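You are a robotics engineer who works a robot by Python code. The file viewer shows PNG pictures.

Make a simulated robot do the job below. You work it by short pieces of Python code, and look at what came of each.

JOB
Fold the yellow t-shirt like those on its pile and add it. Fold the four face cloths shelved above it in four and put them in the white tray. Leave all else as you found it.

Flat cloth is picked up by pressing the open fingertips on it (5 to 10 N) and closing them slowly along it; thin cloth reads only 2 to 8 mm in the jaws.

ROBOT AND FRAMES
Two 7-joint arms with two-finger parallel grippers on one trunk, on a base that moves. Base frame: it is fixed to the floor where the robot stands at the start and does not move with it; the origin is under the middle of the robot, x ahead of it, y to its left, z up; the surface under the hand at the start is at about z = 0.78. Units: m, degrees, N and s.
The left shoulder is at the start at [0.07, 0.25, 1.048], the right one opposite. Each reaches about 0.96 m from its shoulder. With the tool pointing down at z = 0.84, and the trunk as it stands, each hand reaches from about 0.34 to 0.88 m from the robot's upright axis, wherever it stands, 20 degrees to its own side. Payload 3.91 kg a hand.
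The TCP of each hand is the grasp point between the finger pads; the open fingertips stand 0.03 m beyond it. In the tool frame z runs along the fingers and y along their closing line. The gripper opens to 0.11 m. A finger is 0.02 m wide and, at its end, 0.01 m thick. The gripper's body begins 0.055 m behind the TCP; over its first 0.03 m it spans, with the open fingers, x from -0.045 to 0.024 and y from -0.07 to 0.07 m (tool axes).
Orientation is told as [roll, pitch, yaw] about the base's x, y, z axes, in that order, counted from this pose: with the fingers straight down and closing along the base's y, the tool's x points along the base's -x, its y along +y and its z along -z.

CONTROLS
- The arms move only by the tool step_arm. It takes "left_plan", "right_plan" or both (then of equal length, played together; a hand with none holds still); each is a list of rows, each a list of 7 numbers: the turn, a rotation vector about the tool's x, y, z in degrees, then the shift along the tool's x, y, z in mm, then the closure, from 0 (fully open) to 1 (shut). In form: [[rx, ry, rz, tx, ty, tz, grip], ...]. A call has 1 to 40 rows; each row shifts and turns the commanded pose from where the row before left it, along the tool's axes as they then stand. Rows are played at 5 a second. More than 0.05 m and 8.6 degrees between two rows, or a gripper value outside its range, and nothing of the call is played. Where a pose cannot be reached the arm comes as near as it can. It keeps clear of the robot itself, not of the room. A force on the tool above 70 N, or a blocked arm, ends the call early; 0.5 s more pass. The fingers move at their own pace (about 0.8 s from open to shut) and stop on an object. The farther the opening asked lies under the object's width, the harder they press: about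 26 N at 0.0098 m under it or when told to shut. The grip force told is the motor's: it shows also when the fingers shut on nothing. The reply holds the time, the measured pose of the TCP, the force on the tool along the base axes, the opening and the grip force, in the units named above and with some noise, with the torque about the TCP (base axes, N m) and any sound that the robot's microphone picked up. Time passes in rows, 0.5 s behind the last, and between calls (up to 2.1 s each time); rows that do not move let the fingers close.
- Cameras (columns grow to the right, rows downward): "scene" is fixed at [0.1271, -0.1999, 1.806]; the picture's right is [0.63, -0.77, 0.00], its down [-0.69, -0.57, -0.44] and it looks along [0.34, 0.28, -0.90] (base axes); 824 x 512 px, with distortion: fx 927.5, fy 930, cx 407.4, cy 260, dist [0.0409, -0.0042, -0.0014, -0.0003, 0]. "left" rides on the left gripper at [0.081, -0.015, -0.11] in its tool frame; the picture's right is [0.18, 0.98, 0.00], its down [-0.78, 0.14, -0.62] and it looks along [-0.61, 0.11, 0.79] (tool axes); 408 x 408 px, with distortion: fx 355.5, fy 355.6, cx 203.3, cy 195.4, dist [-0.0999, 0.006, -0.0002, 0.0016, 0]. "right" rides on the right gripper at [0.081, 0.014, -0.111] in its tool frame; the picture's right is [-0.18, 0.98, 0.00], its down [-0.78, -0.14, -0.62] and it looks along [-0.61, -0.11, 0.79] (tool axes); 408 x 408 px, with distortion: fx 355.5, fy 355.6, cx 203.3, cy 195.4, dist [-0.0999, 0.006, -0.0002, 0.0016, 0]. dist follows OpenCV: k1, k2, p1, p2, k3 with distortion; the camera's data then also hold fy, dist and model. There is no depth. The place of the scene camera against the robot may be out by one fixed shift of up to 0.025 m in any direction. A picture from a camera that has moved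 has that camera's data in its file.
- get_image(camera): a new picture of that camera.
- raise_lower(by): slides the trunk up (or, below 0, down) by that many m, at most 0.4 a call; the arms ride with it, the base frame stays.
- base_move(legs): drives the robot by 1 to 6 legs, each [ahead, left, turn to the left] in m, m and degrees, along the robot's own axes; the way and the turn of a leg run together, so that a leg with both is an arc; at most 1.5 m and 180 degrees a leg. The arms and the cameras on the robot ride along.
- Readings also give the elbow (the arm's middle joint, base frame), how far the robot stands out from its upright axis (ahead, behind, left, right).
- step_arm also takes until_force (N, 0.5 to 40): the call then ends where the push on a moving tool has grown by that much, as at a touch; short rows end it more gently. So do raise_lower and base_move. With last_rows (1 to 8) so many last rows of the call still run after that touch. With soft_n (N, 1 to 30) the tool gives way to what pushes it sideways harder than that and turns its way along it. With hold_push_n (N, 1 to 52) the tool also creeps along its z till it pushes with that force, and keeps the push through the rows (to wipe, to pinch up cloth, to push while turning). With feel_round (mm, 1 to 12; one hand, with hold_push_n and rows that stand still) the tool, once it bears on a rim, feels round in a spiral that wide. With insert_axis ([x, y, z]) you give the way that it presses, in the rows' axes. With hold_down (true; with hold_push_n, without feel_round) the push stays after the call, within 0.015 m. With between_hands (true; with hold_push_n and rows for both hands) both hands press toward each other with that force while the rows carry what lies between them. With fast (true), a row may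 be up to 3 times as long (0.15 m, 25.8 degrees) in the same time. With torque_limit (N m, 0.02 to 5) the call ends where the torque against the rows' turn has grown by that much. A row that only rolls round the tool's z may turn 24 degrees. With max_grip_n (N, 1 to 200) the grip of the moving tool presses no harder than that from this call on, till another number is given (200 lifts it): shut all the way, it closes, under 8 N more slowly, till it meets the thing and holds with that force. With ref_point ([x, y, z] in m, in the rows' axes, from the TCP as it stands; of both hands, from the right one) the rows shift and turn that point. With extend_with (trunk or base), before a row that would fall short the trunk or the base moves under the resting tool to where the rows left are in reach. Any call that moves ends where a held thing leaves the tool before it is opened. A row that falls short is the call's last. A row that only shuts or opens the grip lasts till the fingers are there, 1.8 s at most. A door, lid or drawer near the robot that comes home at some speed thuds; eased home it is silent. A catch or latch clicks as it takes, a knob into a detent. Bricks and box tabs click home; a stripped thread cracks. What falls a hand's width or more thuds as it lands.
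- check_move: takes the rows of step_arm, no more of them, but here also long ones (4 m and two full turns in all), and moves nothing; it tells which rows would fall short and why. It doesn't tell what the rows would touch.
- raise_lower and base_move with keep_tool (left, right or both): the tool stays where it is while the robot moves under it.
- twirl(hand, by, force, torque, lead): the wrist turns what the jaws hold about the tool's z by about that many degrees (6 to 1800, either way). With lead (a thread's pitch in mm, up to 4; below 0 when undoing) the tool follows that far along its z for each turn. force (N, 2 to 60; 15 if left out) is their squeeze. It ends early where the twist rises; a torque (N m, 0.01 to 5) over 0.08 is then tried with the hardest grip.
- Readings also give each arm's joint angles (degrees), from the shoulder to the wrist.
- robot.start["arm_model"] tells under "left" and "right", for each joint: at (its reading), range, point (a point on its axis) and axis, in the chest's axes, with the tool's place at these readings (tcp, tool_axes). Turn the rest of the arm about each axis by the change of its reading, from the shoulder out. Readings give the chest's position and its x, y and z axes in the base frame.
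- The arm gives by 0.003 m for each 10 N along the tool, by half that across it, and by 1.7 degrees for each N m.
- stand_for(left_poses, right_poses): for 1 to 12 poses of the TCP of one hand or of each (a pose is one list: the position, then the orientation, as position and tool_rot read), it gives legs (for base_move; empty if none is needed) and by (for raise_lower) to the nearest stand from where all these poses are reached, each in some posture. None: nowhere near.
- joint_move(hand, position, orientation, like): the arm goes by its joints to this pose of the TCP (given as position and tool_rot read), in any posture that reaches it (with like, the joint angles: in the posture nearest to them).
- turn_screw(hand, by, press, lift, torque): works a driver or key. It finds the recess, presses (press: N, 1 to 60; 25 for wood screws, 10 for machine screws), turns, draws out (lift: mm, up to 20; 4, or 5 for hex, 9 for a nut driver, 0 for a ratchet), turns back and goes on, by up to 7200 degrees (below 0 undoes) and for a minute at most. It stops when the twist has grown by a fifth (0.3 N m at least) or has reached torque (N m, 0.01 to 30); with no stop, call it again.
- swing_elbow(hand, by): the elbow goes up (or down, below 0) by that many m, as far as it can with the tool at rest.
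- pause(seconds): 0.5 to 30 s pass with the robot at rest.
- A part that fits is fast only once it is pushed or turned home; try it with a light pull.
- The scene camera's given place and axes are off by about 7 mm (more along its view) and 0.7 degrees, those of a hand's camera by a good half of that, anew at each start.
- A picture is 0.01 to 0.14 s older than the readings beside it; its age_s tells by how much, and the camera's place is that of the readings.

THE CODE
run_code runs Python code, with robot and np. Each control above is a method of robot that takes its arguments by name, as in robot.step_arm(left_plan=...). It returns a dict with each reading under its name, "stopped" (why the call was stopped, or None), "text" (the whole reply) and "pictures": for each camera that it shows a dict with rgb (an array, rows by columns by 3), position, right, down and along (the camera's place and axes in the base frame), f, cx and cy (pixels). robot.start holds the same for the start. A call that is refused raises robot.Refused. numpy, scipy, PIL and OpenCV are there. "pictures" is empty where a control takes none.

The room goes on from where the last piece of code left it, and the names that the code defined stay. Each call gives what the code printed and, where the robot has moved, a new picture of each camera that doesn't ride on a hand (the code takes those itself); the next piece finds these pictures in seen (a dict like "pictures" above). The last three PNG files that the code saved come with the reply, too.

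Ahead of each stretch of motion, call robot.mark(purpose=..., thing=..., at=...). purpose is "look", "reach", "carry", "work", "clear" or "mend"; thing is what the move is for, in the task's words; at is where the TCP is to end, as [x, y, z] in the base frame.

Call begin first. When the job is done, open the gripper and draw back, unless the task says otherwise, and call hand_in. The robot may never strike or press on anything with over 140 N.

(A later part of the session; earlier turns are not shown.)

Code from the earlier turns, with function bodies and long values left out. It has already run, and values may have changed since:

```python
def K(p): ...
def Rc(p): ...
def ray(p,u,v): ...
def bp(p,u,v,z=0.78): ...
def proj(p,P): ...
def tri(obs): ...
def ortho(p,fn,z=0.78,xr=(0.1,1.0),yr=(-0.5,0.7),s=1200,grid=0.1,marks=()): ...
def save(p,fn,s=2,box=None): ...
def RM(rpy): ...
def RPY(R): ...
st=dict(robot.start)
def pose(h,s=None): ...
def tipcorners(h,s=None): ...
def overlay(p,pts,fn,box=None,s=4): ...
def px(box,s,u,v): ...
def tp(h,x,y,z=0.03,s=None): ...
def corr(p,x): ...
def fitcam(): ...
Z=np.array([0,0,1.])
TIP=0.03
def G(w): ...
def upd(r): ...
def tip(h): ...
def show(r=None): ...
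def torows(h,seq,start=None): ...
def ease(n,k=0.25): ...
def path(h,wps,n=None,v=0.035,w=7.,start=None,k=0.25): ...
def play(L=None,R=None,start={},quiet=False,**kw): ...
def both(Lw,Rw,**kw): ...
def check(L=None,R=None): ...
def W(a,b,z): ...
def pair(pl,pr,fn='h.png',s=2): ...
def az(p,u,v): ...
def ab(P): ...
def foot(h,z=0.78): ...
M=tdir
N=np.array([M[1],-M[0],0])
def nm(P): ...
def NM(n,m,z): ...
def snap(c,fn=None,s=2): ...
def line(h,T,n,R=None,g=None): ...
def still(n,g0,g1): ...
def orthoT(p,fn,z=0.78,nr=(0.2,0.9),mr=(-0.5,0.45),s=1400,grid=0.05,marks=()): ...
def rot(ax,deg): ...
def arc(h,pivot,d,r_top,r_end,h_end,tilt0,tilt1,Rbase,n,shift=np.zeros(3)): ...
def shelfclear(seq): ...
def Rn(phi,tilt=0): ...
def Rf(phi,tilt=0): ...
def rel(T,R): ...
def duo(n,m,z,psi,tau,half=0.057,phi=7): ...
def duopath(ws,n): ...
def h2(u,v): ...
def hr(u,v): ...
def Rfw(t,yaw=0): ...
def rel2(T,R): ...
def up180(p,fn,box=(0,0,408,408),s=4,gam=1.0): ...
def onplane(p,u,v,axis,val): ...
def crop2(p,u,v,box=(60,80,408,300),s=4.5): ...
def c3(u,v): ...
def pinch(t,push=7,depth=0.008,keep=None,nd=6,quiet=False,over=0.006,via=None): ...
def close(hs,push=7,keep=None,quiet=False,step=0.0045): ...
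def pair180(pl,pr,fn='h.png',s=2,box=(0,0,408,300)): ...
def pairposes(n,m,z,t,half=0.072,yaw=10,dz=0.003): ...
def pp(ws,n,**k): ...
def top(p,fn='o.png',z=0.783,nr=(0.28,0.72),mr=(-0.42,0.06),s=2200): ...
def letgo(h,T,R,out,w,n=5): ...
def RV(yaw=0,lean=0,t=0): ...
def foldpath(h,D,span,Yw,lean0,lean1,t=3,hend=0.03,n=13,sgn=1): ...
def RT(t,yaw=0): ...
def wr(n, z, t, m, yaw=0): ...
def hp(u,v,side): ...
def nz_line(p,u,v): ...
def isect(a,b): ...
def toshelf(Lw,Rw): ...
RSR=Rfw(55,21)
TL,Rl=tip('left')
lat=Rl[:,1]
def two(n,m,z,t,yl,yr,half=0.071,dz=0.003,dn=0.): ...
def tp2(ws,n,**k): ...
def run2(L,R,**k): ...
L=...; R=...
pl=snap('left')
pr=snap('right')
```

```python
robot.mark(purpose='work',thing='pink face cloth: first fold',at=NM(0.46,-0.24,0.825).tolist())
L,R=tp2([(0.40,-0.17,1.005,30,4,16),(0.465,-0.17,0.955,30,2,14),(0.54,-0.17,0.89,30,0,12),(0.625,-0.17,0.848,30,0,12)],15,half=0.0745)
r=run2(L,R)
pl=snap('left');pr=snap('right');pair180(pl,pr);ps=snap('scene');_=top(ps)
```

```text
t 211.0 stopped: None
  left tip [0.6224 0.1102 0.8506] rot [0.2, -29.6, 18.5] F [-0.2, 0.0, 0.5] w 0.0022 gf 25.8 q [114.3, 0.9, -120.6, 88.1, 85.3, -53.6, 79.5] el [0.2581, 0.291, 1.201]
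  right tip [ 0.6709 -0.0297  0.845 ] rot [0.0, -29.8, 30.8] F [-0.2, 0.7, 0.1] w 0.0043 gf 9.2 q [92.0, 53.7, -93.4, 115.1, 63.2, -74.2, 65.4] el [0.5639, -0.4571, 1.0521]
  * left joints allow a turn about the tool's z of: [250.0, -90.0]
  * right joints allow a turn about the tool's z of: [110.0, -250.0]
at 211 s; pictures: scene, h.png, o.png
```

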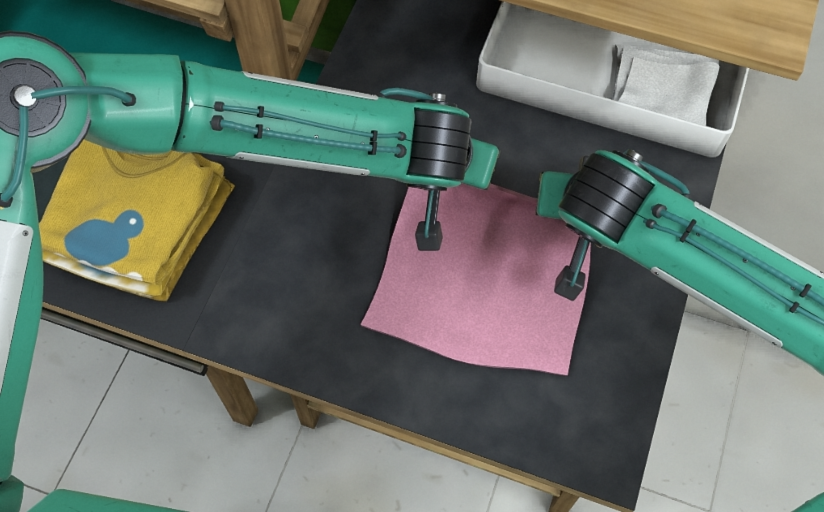

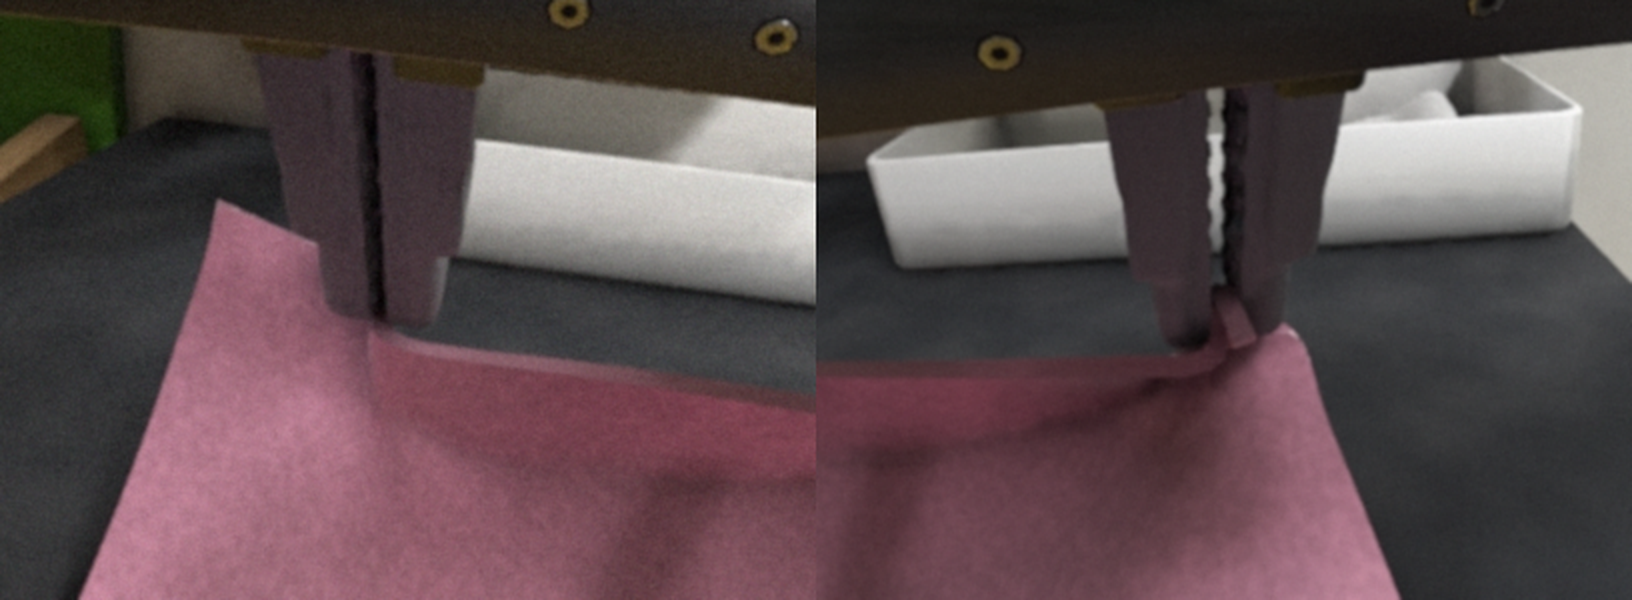

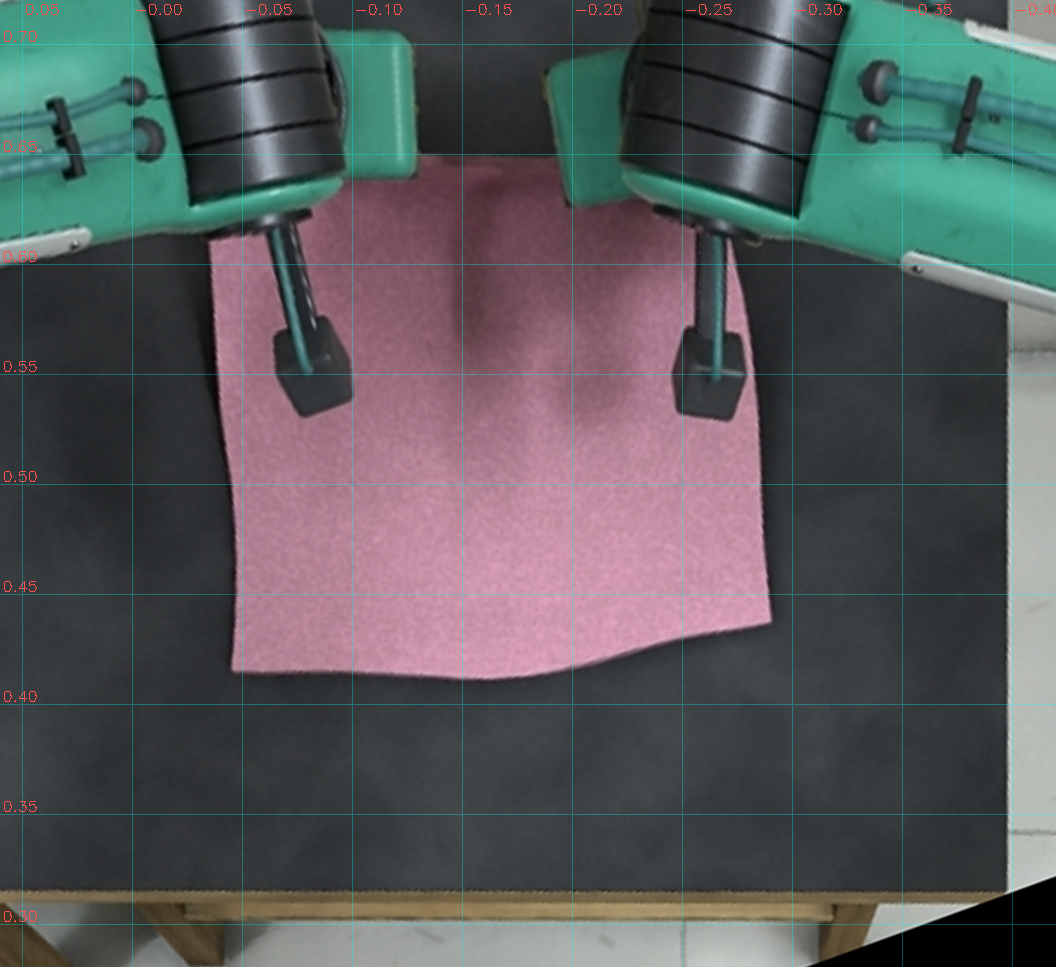

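```python
L=path('left',[(NM(0.555,-0.097,0.888),Rfw(28,3),1.),(NM(0.475,-0.10,0.862),Rfw(26,8),1.),(NM(0.421,-0.101,0.803),Rfw(25,12),1.)],n=13)
R=path('right',[(NM(0.563,-0.246,0.882),Rfw(28,14),1.),(NM(0.49,-0.248,0.856),Rfw(26,17),1.),(NM(0.438,-0.249,0.797),Rfw(25,18),1.)],n=13)
r=run2(L,R)
pl=snap('left');pr=snap('right');pair180(pl,pr);ps=snap('scene');_=top(ps)
```

```text
t 214.4 stopped: None
  left tip [0.4306 0.0405 0.8029] rot [-0.2, -25.2, 30.6] F [-0.2, 0.3, 1.0] w 0.0022 gf 25.7 q [120.1, -1.8, -120.9, 118.2, 78.5, -60.3, 122.0] el [0.2521, 0.2661, 1.236]
  right tip [ 0.4936 -0.0943  0.7964] rot [0.1, -25.1, 36.6] F [0.4, 0.1, 0.5] w 0.0043 gf 8.8 q [87.2, 59.7, -97.4, 142.7, 56.3, -80.3, 80.6] el [0.5468, -0.4951, 1.031]
  * left joints allow a turn about the tool's z of: [290.0, -50.0]
  * right joints allow a turn about the tool's z of: [100.0, -270.0]
at 214 s; pictures: scene, h.png, o.png
```

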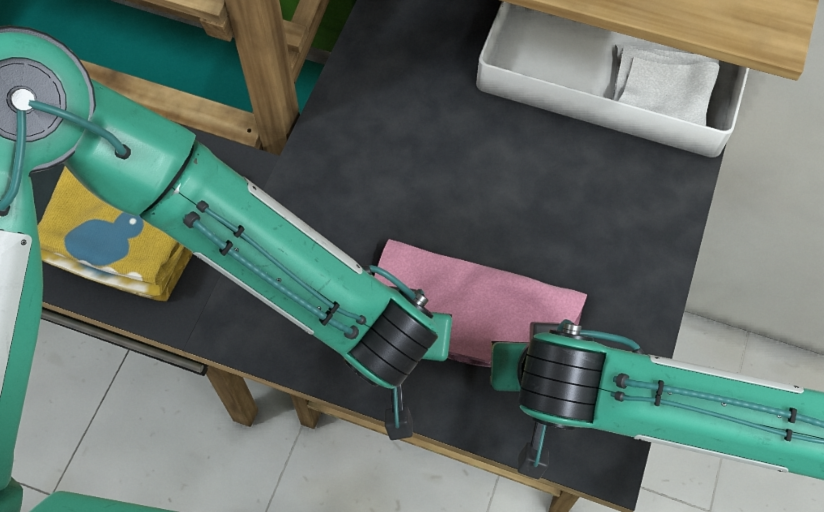

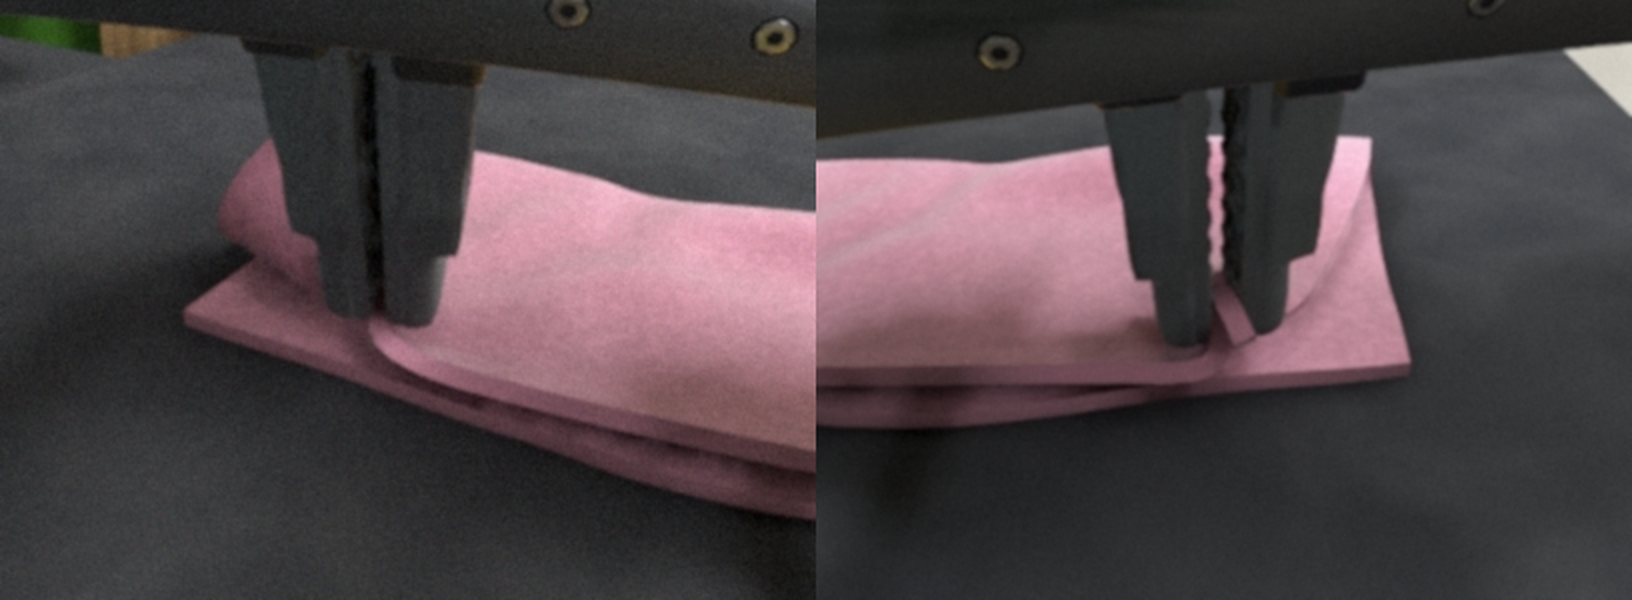

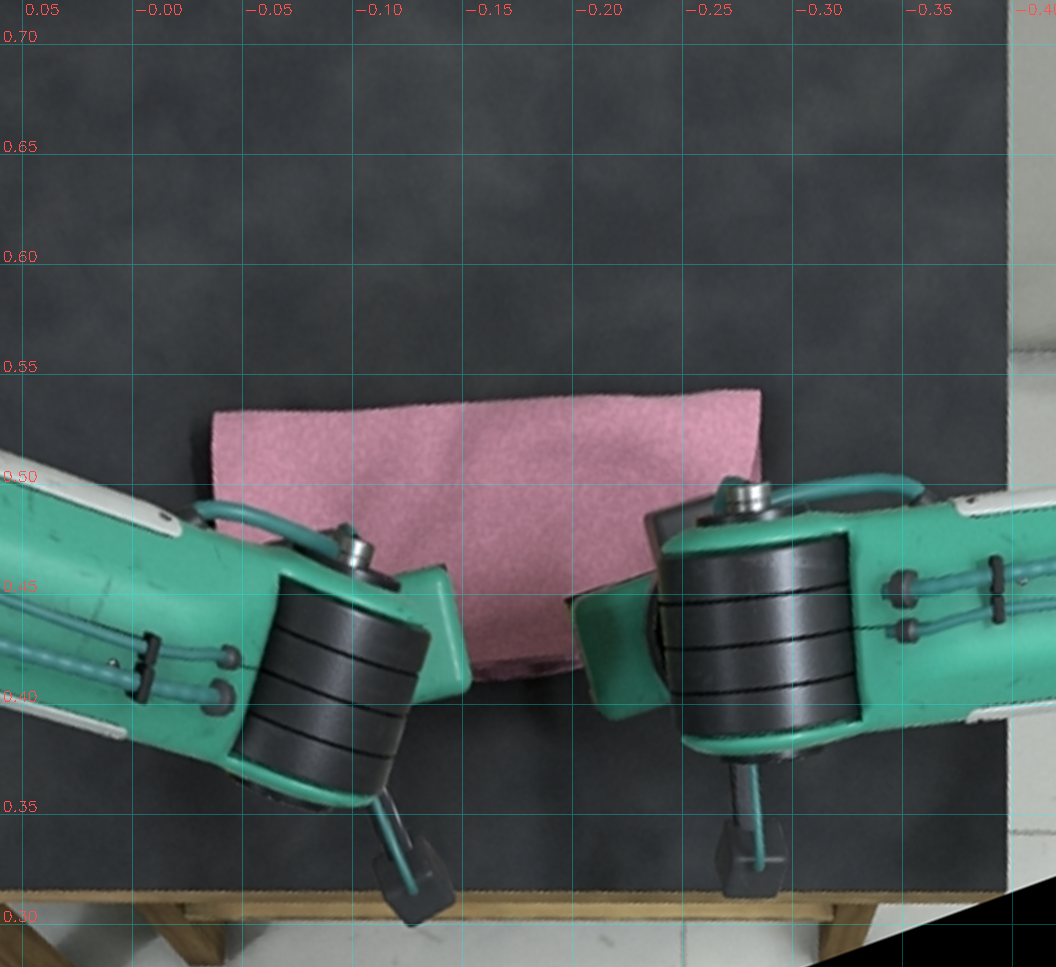

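```python
def release1(wl=0.05,wr_=0.042,dn=-0.003,dz=-0.005):
    TL,Rl=tip('left');TR,Rr=tip('right');TL=TL+dn*N+dz*Z;TR=TR+dn*N+dz*Z
    L=[(TL,Rl,1.)]+letgo('left',TL,Rl,Rl[:,1],wl);R=[(TR,Rr,1.)]+letgo('right',TR,Rr,-Rr[:,1],wr_)
    return L,R
def after1(L,R,hover,Yw):
    L2=path('left',[(L[-1][0]+[0,0,0.03]-0.012*N+0.01*M,None,None),(NM(0.44,0.07,0.95),Rfw(35,-10),None)],n=9,start=L[-1])
    R2=path('right',[(R[-1][0]+[0,0,0.03]-0.003*N,None,None),(hover,RV(Yw,-8,6),G(0.042))],n=9,start=R[-1])
    robot.mark(purpose='clear',thing='face cloth: first fold',at=(L[-1][0]+[0,0,0.06]).tolist())
    play(L,R,quiet=True)
    robot.mark(purpose='reach',thing='face cloth: right end',at=(hover-[0,0,0.022]).tolist())
    return play(L2,R2)
L,R=release1();r=after1(L,R,NM(0.487,-0.275,0.835),3)
pr=snap('right');ps=snap('scene');_=top(ps);overlay(pr,foot('right',0.785),'a.png',None,2)
```

```text
t 218.4 stopped: None
  left tip [0.3932 0.2087 0.9495] rot [0.0, -35.0, 9.0] F [-0.4, 0.9, 0.3] w 0.0502 gf 0.1 q [138.3, 35.6, -126.7, 132.3, 78.6, -49.3, 78.3] el [0.023, 0.4199, 1.2869]
  right tip [ 0.5492 -0.1026  0.8353] rot [8.1, -5.9, 21.1] F [0.2, 0.2, 0.4] w 0.0422 gf 0.1 q [92.9, 62.3, -91.9, 125.3, 88.2, -80.3, 72.2] el [0.5388, -0.511, 1.055]
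  * left joints allow a turn about the tool's z of: [250.0, -100.0]
  * right joints allow a turn about the tool's z of: [100.0, -240.0]
at 218 s; pictures: scene, o.png, a.png
```

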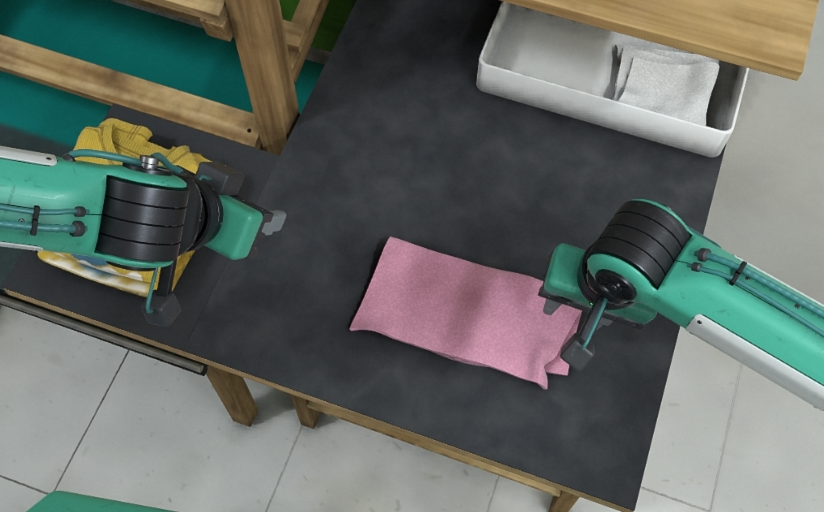

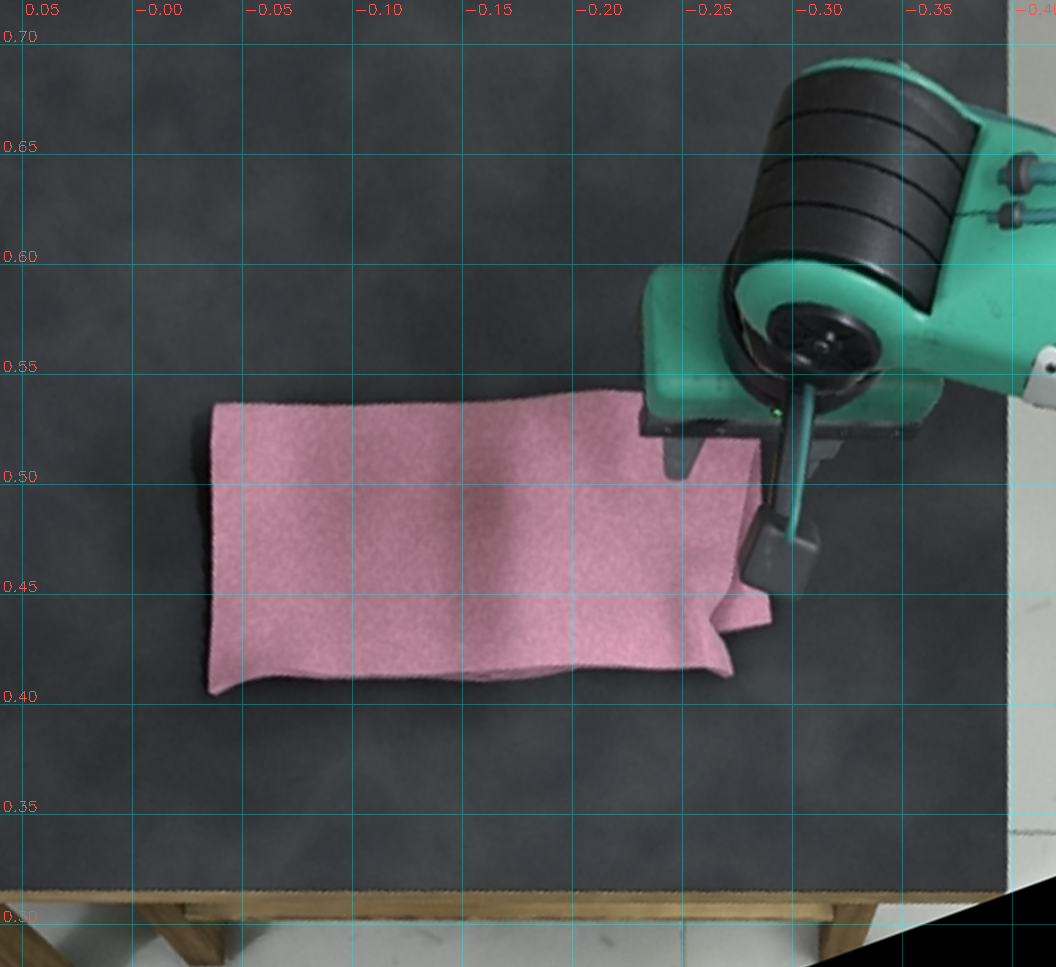

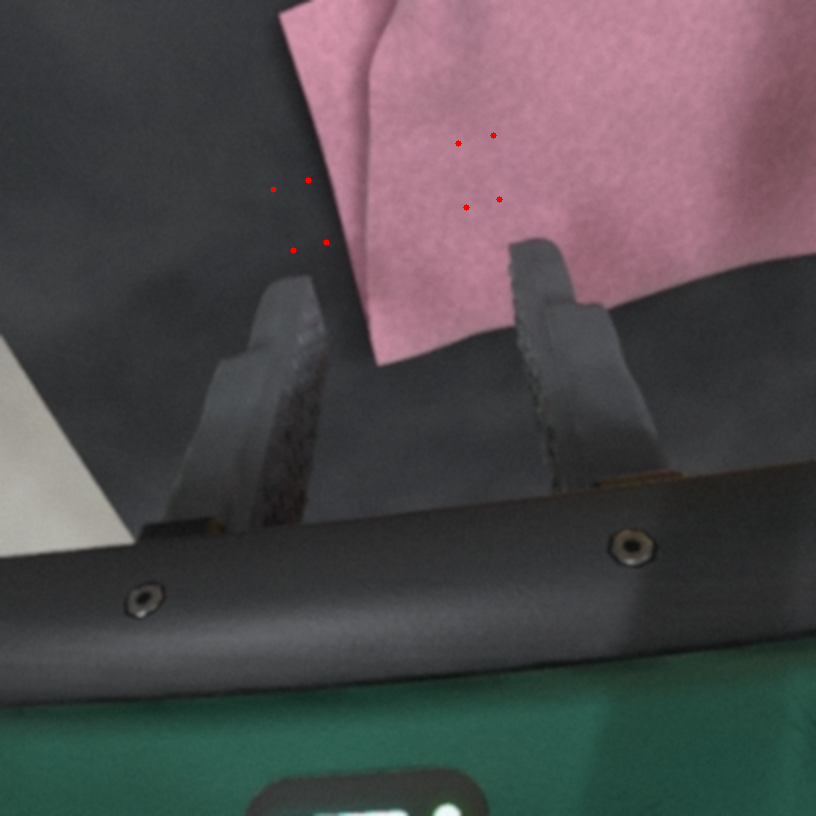

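```python
def fold2(n,m,Yw,span):
    D=rot(Z,Yw)@M
    r=pinch({'right':(NM(n,m,0.783),RV(Yw,-8,3))},keep={'right':D*0.9},nd=8,quiet=True)
    w=st['right_gripper_width'];print('held',w,st['right_finger_force'],nm(tip('right')[0]))
    if w<0.007: return False
    R=foldpath('right',D,span,Yw,-8,40,hend=0.03,n=14)
    c=robot.check_move(right_plan=torows('right',R))['text'];print(c,shelfclear(R))
    if 'every row' not in c: return False
    robot.mark(purpose='work',thing='face cloth: second fold',at=(R[-1][0]-R[-1][1][:,2]*TIP).tolist())
    play(R=R);return True
Yw=1.5;D=rot(Z,Yw)@M
ok=fold2(0.481,-0.270,Yw,0.176)
pr=snap('right','a.png');ps=snap('scene');_=top(ps,z=0.79)
```

```text
touch {'right': [0.482, -0.27, 0.782]} stopped in row 8 (right hand): t
held 0.0078 11.9 [ 0.481 -0.255  0.783]
right hand would fall short: row 12, 13, 14 (row 12: the arm would meet the other arm; short by 0.009 m and 1.0 degrees; the last pose is in reach with the trunk moved by -0.1 m; with extend_with the robot looks for a place from which the rows are in reach) 0.085
at 224 s; pictures: scene, a.png, o.png
```

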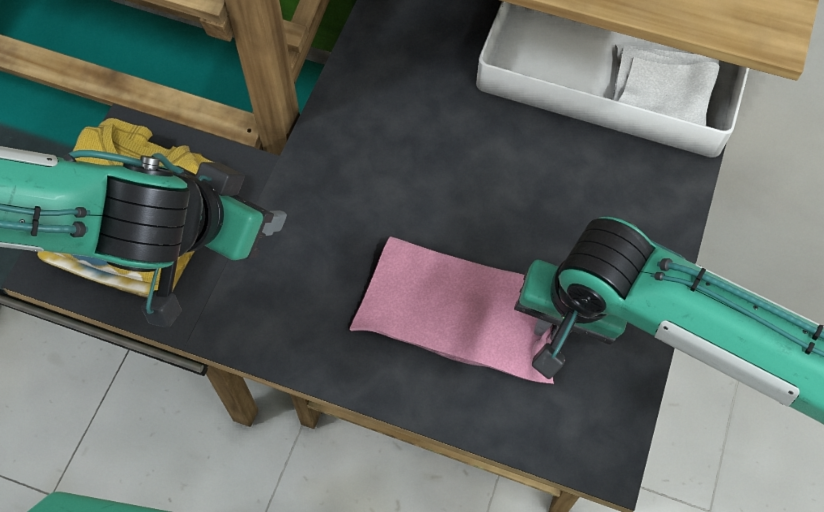

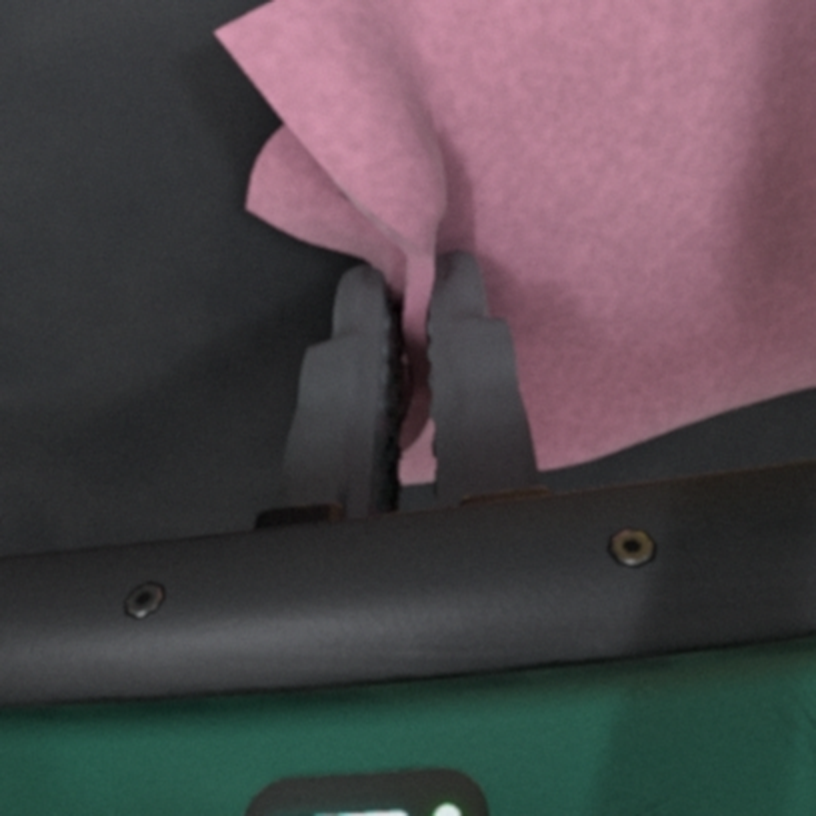

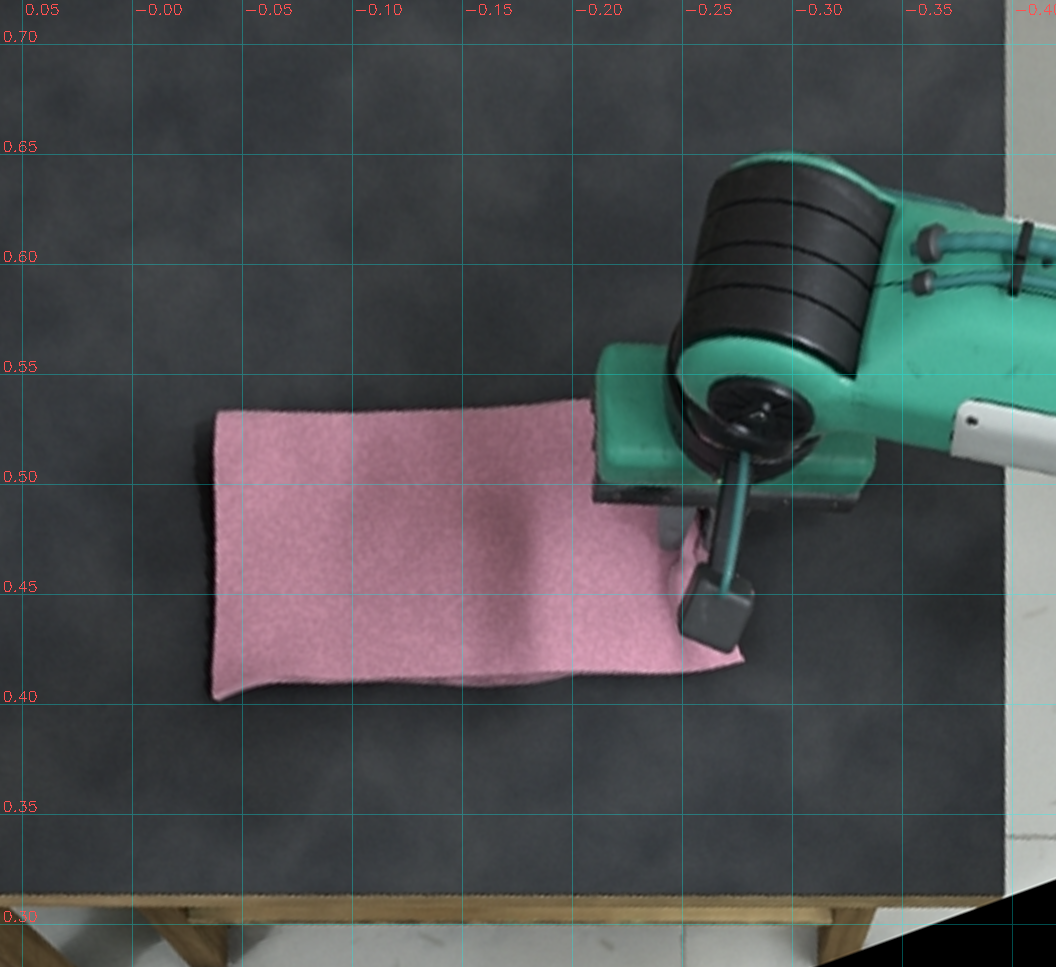

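```python
n_=18
L=path('left',[(NM(0.43,0.06,1.15),Rfw(36,-8),None),(NM(0.48,0.0,1.42),Rfw(38,-8),G(0.11))],n=n_)
R=foldpath('right',D,0.176,Yw,-8,40,hend=0.03,n=n_)
robot.mark(purpose='work',thing='pink face cloth: second fold',at=(R[-1][0]-R[-1][1][:,2]*TIP).tolist())
r=run2(L,R)
if r:
    pl=snap('left');PL3=pl;up180(pl,'b.png',(0,0,408,300),3.5,0.9);pr=snap('right','a.png');ps=snap('scene');_=top(ps,z=0.79)
```

```text
t 229.1 stopped: None
  left tip [0.4542 0.1553 1.4199] rot [0.0, -37.9, 10.8] F [-0.7, 0.9, 0.2] w 0.1083 gf 0.0 q [153.8, 15.1, -99.7, 65.4, 122.6, -89.8, 34.8] el [0.0428, 0.2761, 1.3951]
  right tip [0.4769 0.0799 0.8096] rot [-39.9, -2.3, 22.2] F [0.0, -0.3, 0.0] w 0.007 gf 10.2 q [105.2, 1.1, -117.9, 90.0, 104.6, -103.3, 90.5] el [0.519, -0.1119, 1.141]
  * left joints allow a turn about the tool's z of: [210.0, -150.0]
  * right joints allow a turn about the tool's z of: [90.0, -260.0]
at 229 s; pictures: scene, b.png, a.png, o.png
```

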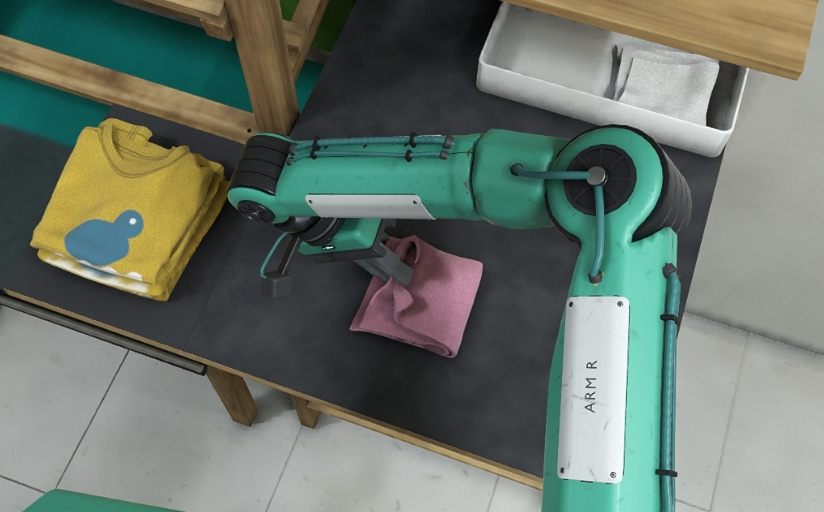

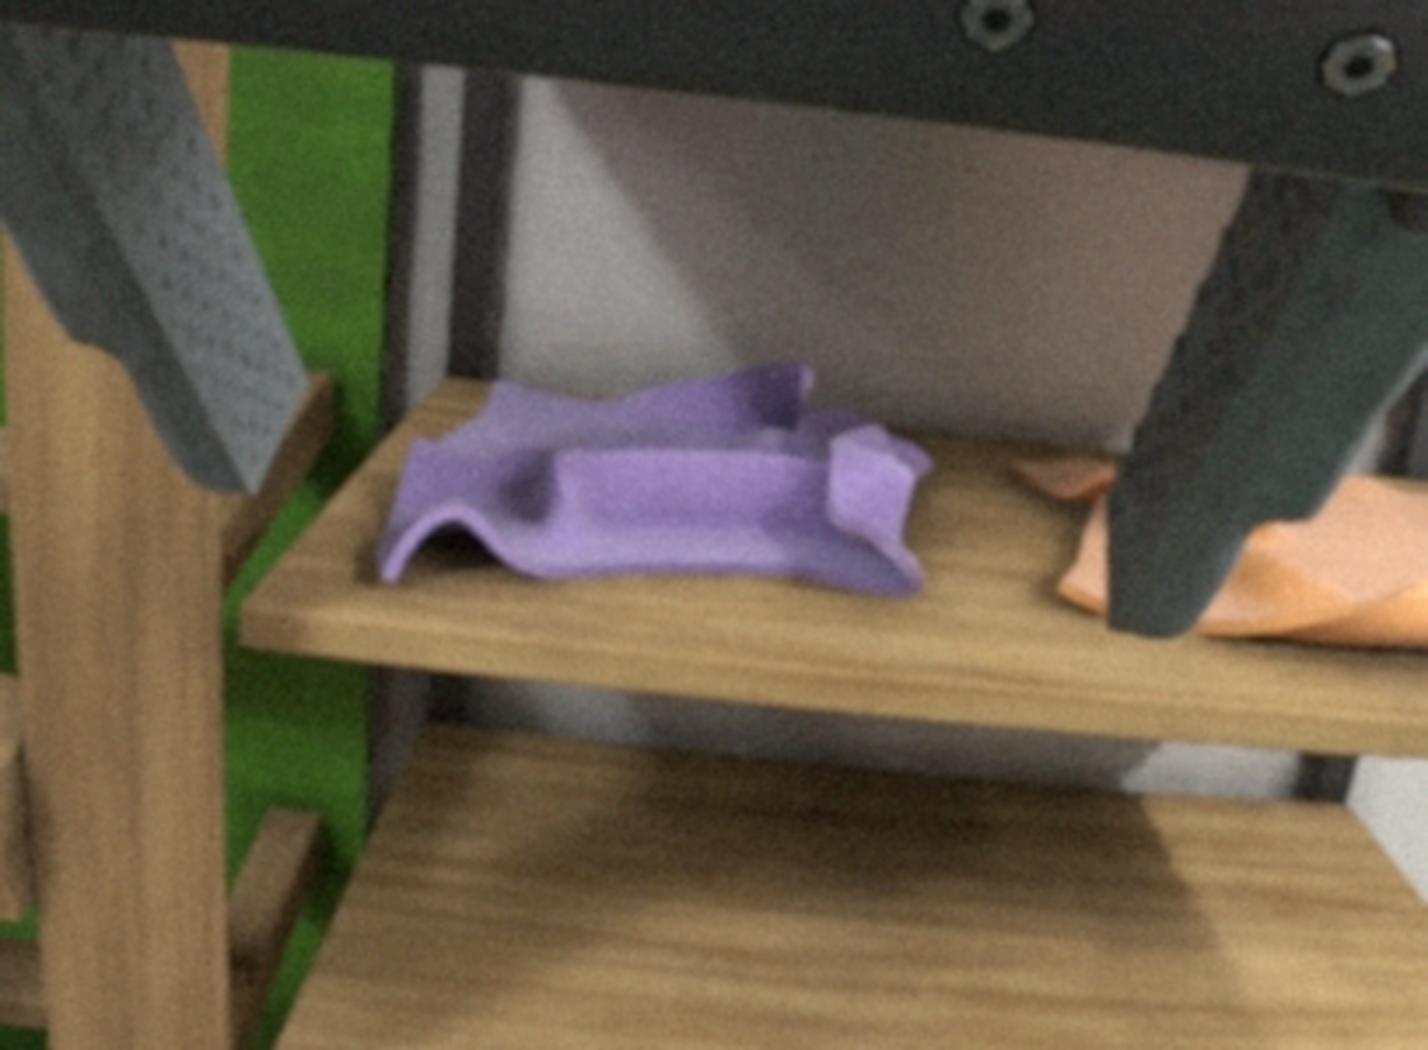

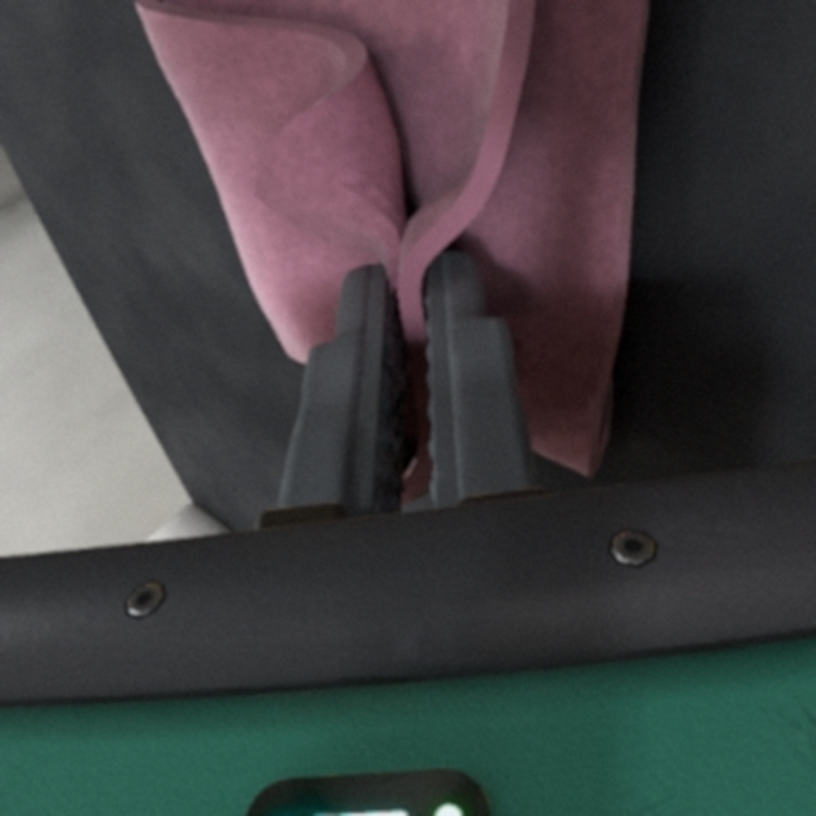

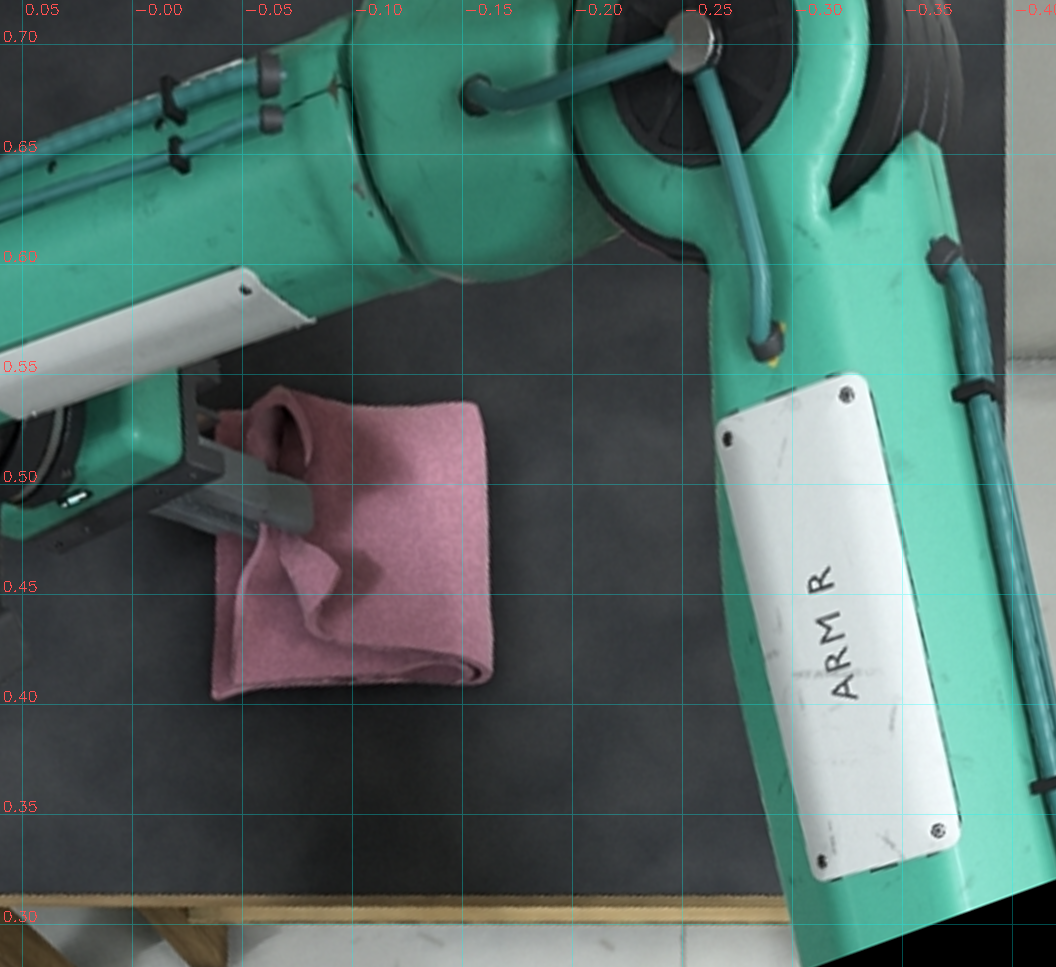

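```python
ps=snap('scene');top(ps,z=0.79)
pr=snap('right','r.png');print(nm(tip('right')[0]),nm(tip('left')[0]),Yw,D)
print({k:v for k,v in st.items() if k not in('text','pictures')})
```

```text
[ 0.477 -0.078  0.81 ] [4.80e-01 1.00e-03 1.42e+00] 1.5 [-0.34711531  0.93782246  0.        ]
{'stopped': None, 'clock': 229.1, 'left_position': [0.4361, 0.1518, 1.4436], 'left_tool_rot': [0.0, -37.9, 10.8], 'left_contact_force': [-0.7, 0.9, 0.2], 'left_wrist_torque': [-0.06, -0.04, -0.09], 'left_gripper_width': 0.1083, 'left_finger_force': 0.0, 'left_joint angles': [153.8, 15.1, -99.7, 65.4, 122.6, -89.8, 34.8], 'left_elbow': [0.0428, 0.2761, 1.3951], 'right_position': [0.4688, 0.0974, 0.8326], 'right_tool_rot': [-39.9, -2.3, 22.2], 'right_contact_force': [0.0, -0.3, 0.0], 'right_wrist_torque': [0.09, 0.0, 0.01], 'right_gripper_width': 0.007, 'right_finger_force': 10.2, 'right_joint angles': [105.2, 1.1, -117.9, 90.0, 104.6, -103.3, 90.5], 'right_elbow': [0.519, -0.1119, 1.141], 'trunk travel left (down, up)': [-0.48, 0.46], 'robot x, y, heading': [0.0052, -0.1376, 30.9], 'stands out': [0.58, 0.29, 0.42, 0.32], 'chest position': [0.0046, -0.1351, 1.0448], 'chest axes': [[0.8617, 0.5073, -0.0038], [-0.5074, 0.8617, -0.0003], [0.0031, 0.0022, 1.0]], 'arm_model': {'left': {'at': [94.62, 55.67, -82.92, 127.3, 98.44, -96.56, 72.02], 'range': [[-66.0, 170.0], [-23.0, 147.0], [-147.0, 147.0], [2.0, 144.0], [-164.0, 164.0], [-115.0, 115.0], [-172.0, 172.0]], 'point': [[0.0664, 0.1741, 0.0006], [0.0664, 0.2497, 0.0006], [0.1339, 0.3488, 0.0064], [0.3073, 0.5688, 0.0235], [0.3617, 0.4632, 0.0412], [0.4374, 0.2253, 0.0723], [0.4379, 0.2249, 0.0173]], 'axis': [[0.0, -1.0, -0.0003], [-0.0839, -0.0003, 0.9965], [-0.5619, -0.8258, -0.0476], [0.1847, -0.0692, -0.9803], [-0.3008, 0.9456, -0.1234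], [-0.9526, -0.3041, -0.0083], [-0.0107, 0.0063, 0.9999]], 'slides': [False, False, False, False, False, False, False], 'tcp': [0.4394, 0.2241, -0.1177], 'tool_axes': [[-0.9999, 0.0047, -0.0107], [0.0048, 1.0, -0.0062], [0.0107, -0.0063, -0.9999]]}, 'right': {'at': [105.95, 42.77, -81.63, 128.3, 111.17, -97.42, 87.85], 'range': [[-66.0, 170.0], [-23.0, 147.0], [-147.0, 147.0], [2.0, 144.0], [-164.0, 164.0], [-115.0, 115.0], [-172.0, 172.0]], 'point': [[0.0664, -0.1747, 0.0005], [0.0664, -0.2503, 0.0005], [0.151, -0.3318, 0.0249], [0.3606, -0.5075, 0.0886], [0.3836, -0.3918, 0.1112], [0.3931, -0.1426, 0.144], [0.3933, -0.1425, 0.089]], 'axis': [[0.0, -1.0, -0.0003], [0.278, 0.0003, -0.9606], [0.7051, -0.6792, 0.2039], [-0.3701, -0.1072, 0.9228], [0.0377, 0.9908, 0.1302], [0.9992, -0.0387, 0.005], [0.005, 0.0009, -1.0]], 'slides': [False, False, False, False, False, False, False], 'tcp': [0.394, -0.1424, -0.046], 'tool_axes': [[-1.0, 0.0011, -0.005], [0.0011, 1.0, 0.0009], [0.005, 0.0009, -1.0]]}}, "left joints allow a turn about the tool's z of": [210.0, -150.0], "right joints allow a turn about the tool's z of": [90.0, -260.0], 'stopped in row 8 (left hand)': "the force on the tool changed by as much as was asked; the commanded pose now lies on the row's line, as far along as the tool got", 'left_mean force': [-0.24, -0.08, 1.31], 'right_mean force': [-0.13, 0.04, 6.87], 'stopped in row 5 (right hand)': "the force on the tool changed by as much as was asked; the commanded pose now lies on the row's line, as far along as the tool got", 'stopped in row 6 (left hand)': "the force on the tool changed by as much as was asked; the commanded pose now lies on the row's line, as far along as the tool got", 'stopped in row 7 (right hand)': "the force on the tool changed by as much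 as was asked; the commanded pose now lies on the row's line, as far along as the tool got", 'stopped in row 8 (right hand)': "the force on the tool changed by as much as was asked; the commanded pose now lies on the row's line, as far along as the tool got", 'stopped in row 9 (right hand)': "the force on the tool changed by as much as was asked; the commanded pose now lies on the row's line, as far along as the tool got"}
at 229 s; pictures: o.png, r.png
```

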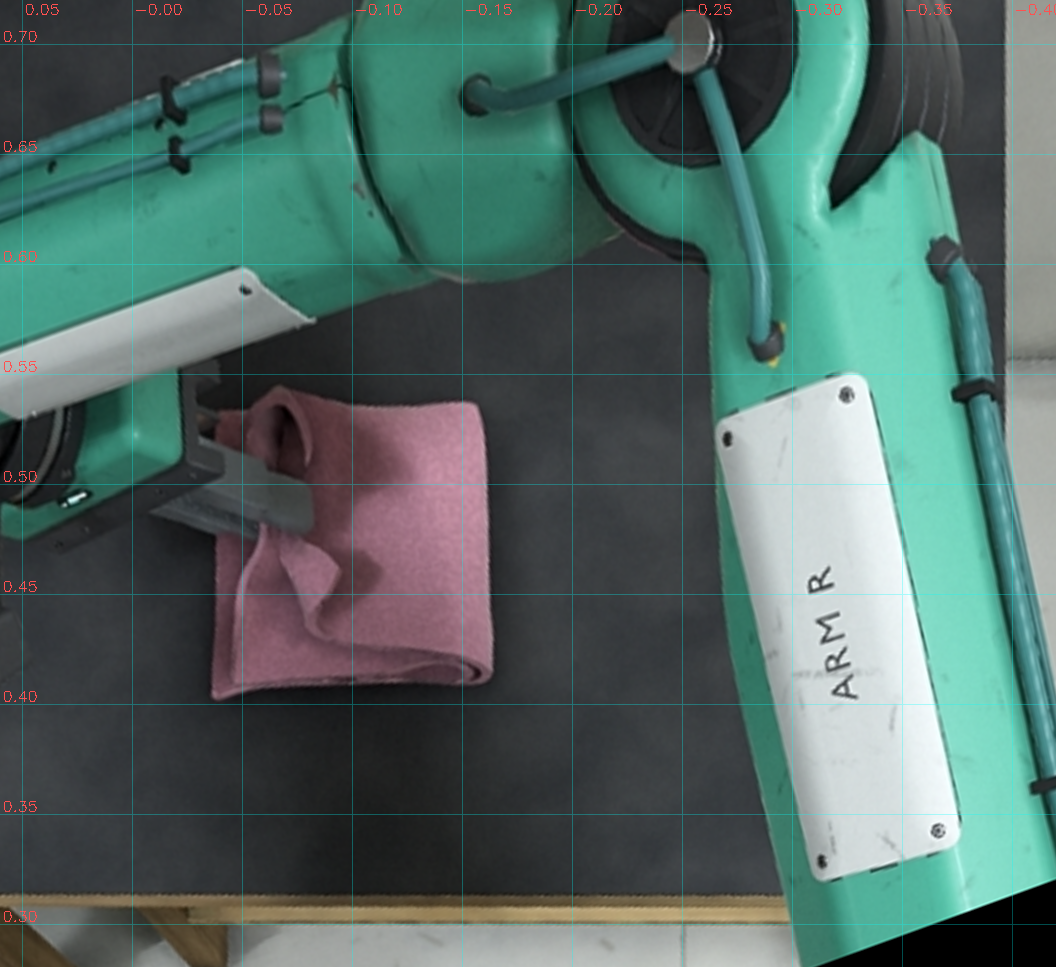

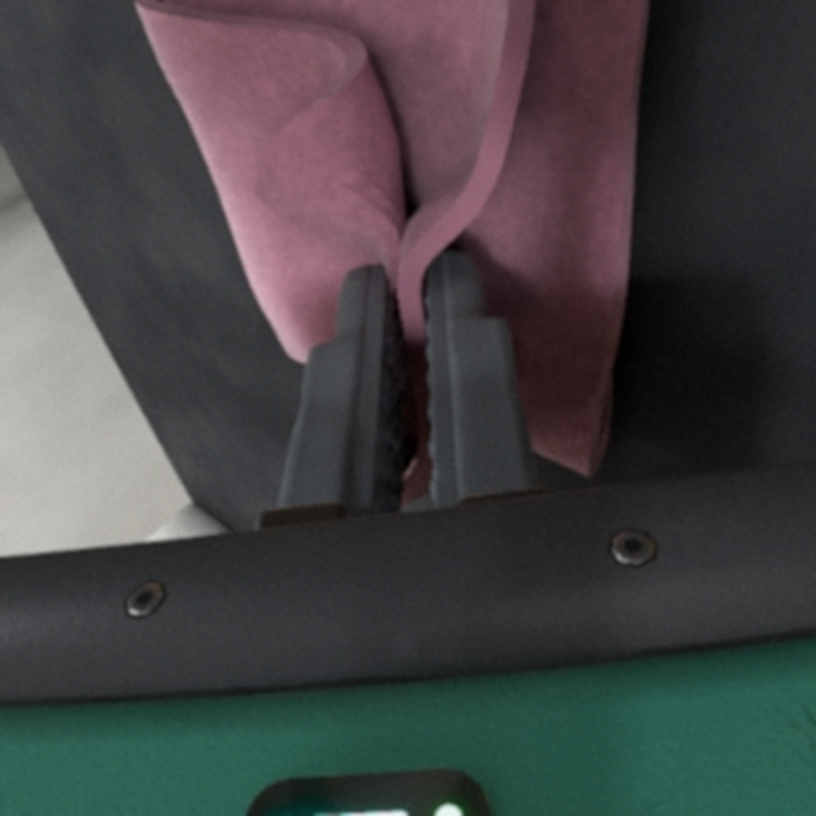

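```python
def release2(Yw,nmid,mf,nudge=0.):
    D=rot(Z,Yw)@M
    T,Rr=tip('right');T=T+nudge*D
    R=([(T,Rr,1.)] if nudge else [])+[(T+0.004*D,Rr,G(.012)),(T+0.011*D+0.001*Z,Rr,G(.024)),(T+0.020*D+0.002*Z,Rr,G(.028)),(T+0.032*D+0.004*Z,Rr,G(.028))]
    hov=NM(nmid,mf+0.017,0.84)
    mid=(T+0.05*D+hov)/2;mid[2]=0.865
    R2=path('right',[(T+0.05*D+0.03*Z,RV(Yw,30,3),None),(mid,RV(Yw,5,3),None),(hov,RV(Yw,-12,3),G(0.046))],start=R[-1])
    c=robot.check_move(right_plan=torows('right',R+R2))['text'];print(c,len(R+R2))
    if 'every row' not in c: return
    robot.mark(purpose='clear',thing='face cloth: second fold',at=(R2[2][0]-R2[2][1][:,2]*TIP).tolist())
    play(R=R+R2)
release2(1.5,0.474,-0.161,0.004)
ps=snap('scene');top(ps,z=0.79);pr=snap('right','r.png')
```

```text
every row is in reach 15
t 233.1 stopped: None
  left tip [0.4544 0.154  1.42  ] rot [0.1, -37.8, 10.7] F [-0.8, 1.0, 0.1] w 0.1083 gf 0.0 q [153.8, 15.1, -99.7, 65.4, 122.6, -89.8, 34.8] el [0.0428, 0.2761, 1.3951]
  right tip [0.4959 0.0162 0.8406] rot [11.9, -3.0, 19.6] F [0.1, 0.4, 0.3] w 0.0467 gf 0.0 q [106.3, 42.5, -107.2, 119.9, 95.1, -66.8, 86.1] el [0.5738, -0.3871, 1.1261]
  * right joints allow a turn about the tool's z of: [100.0, -250.0]
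at 233 s; pictures: scene, o.png, r.png
```

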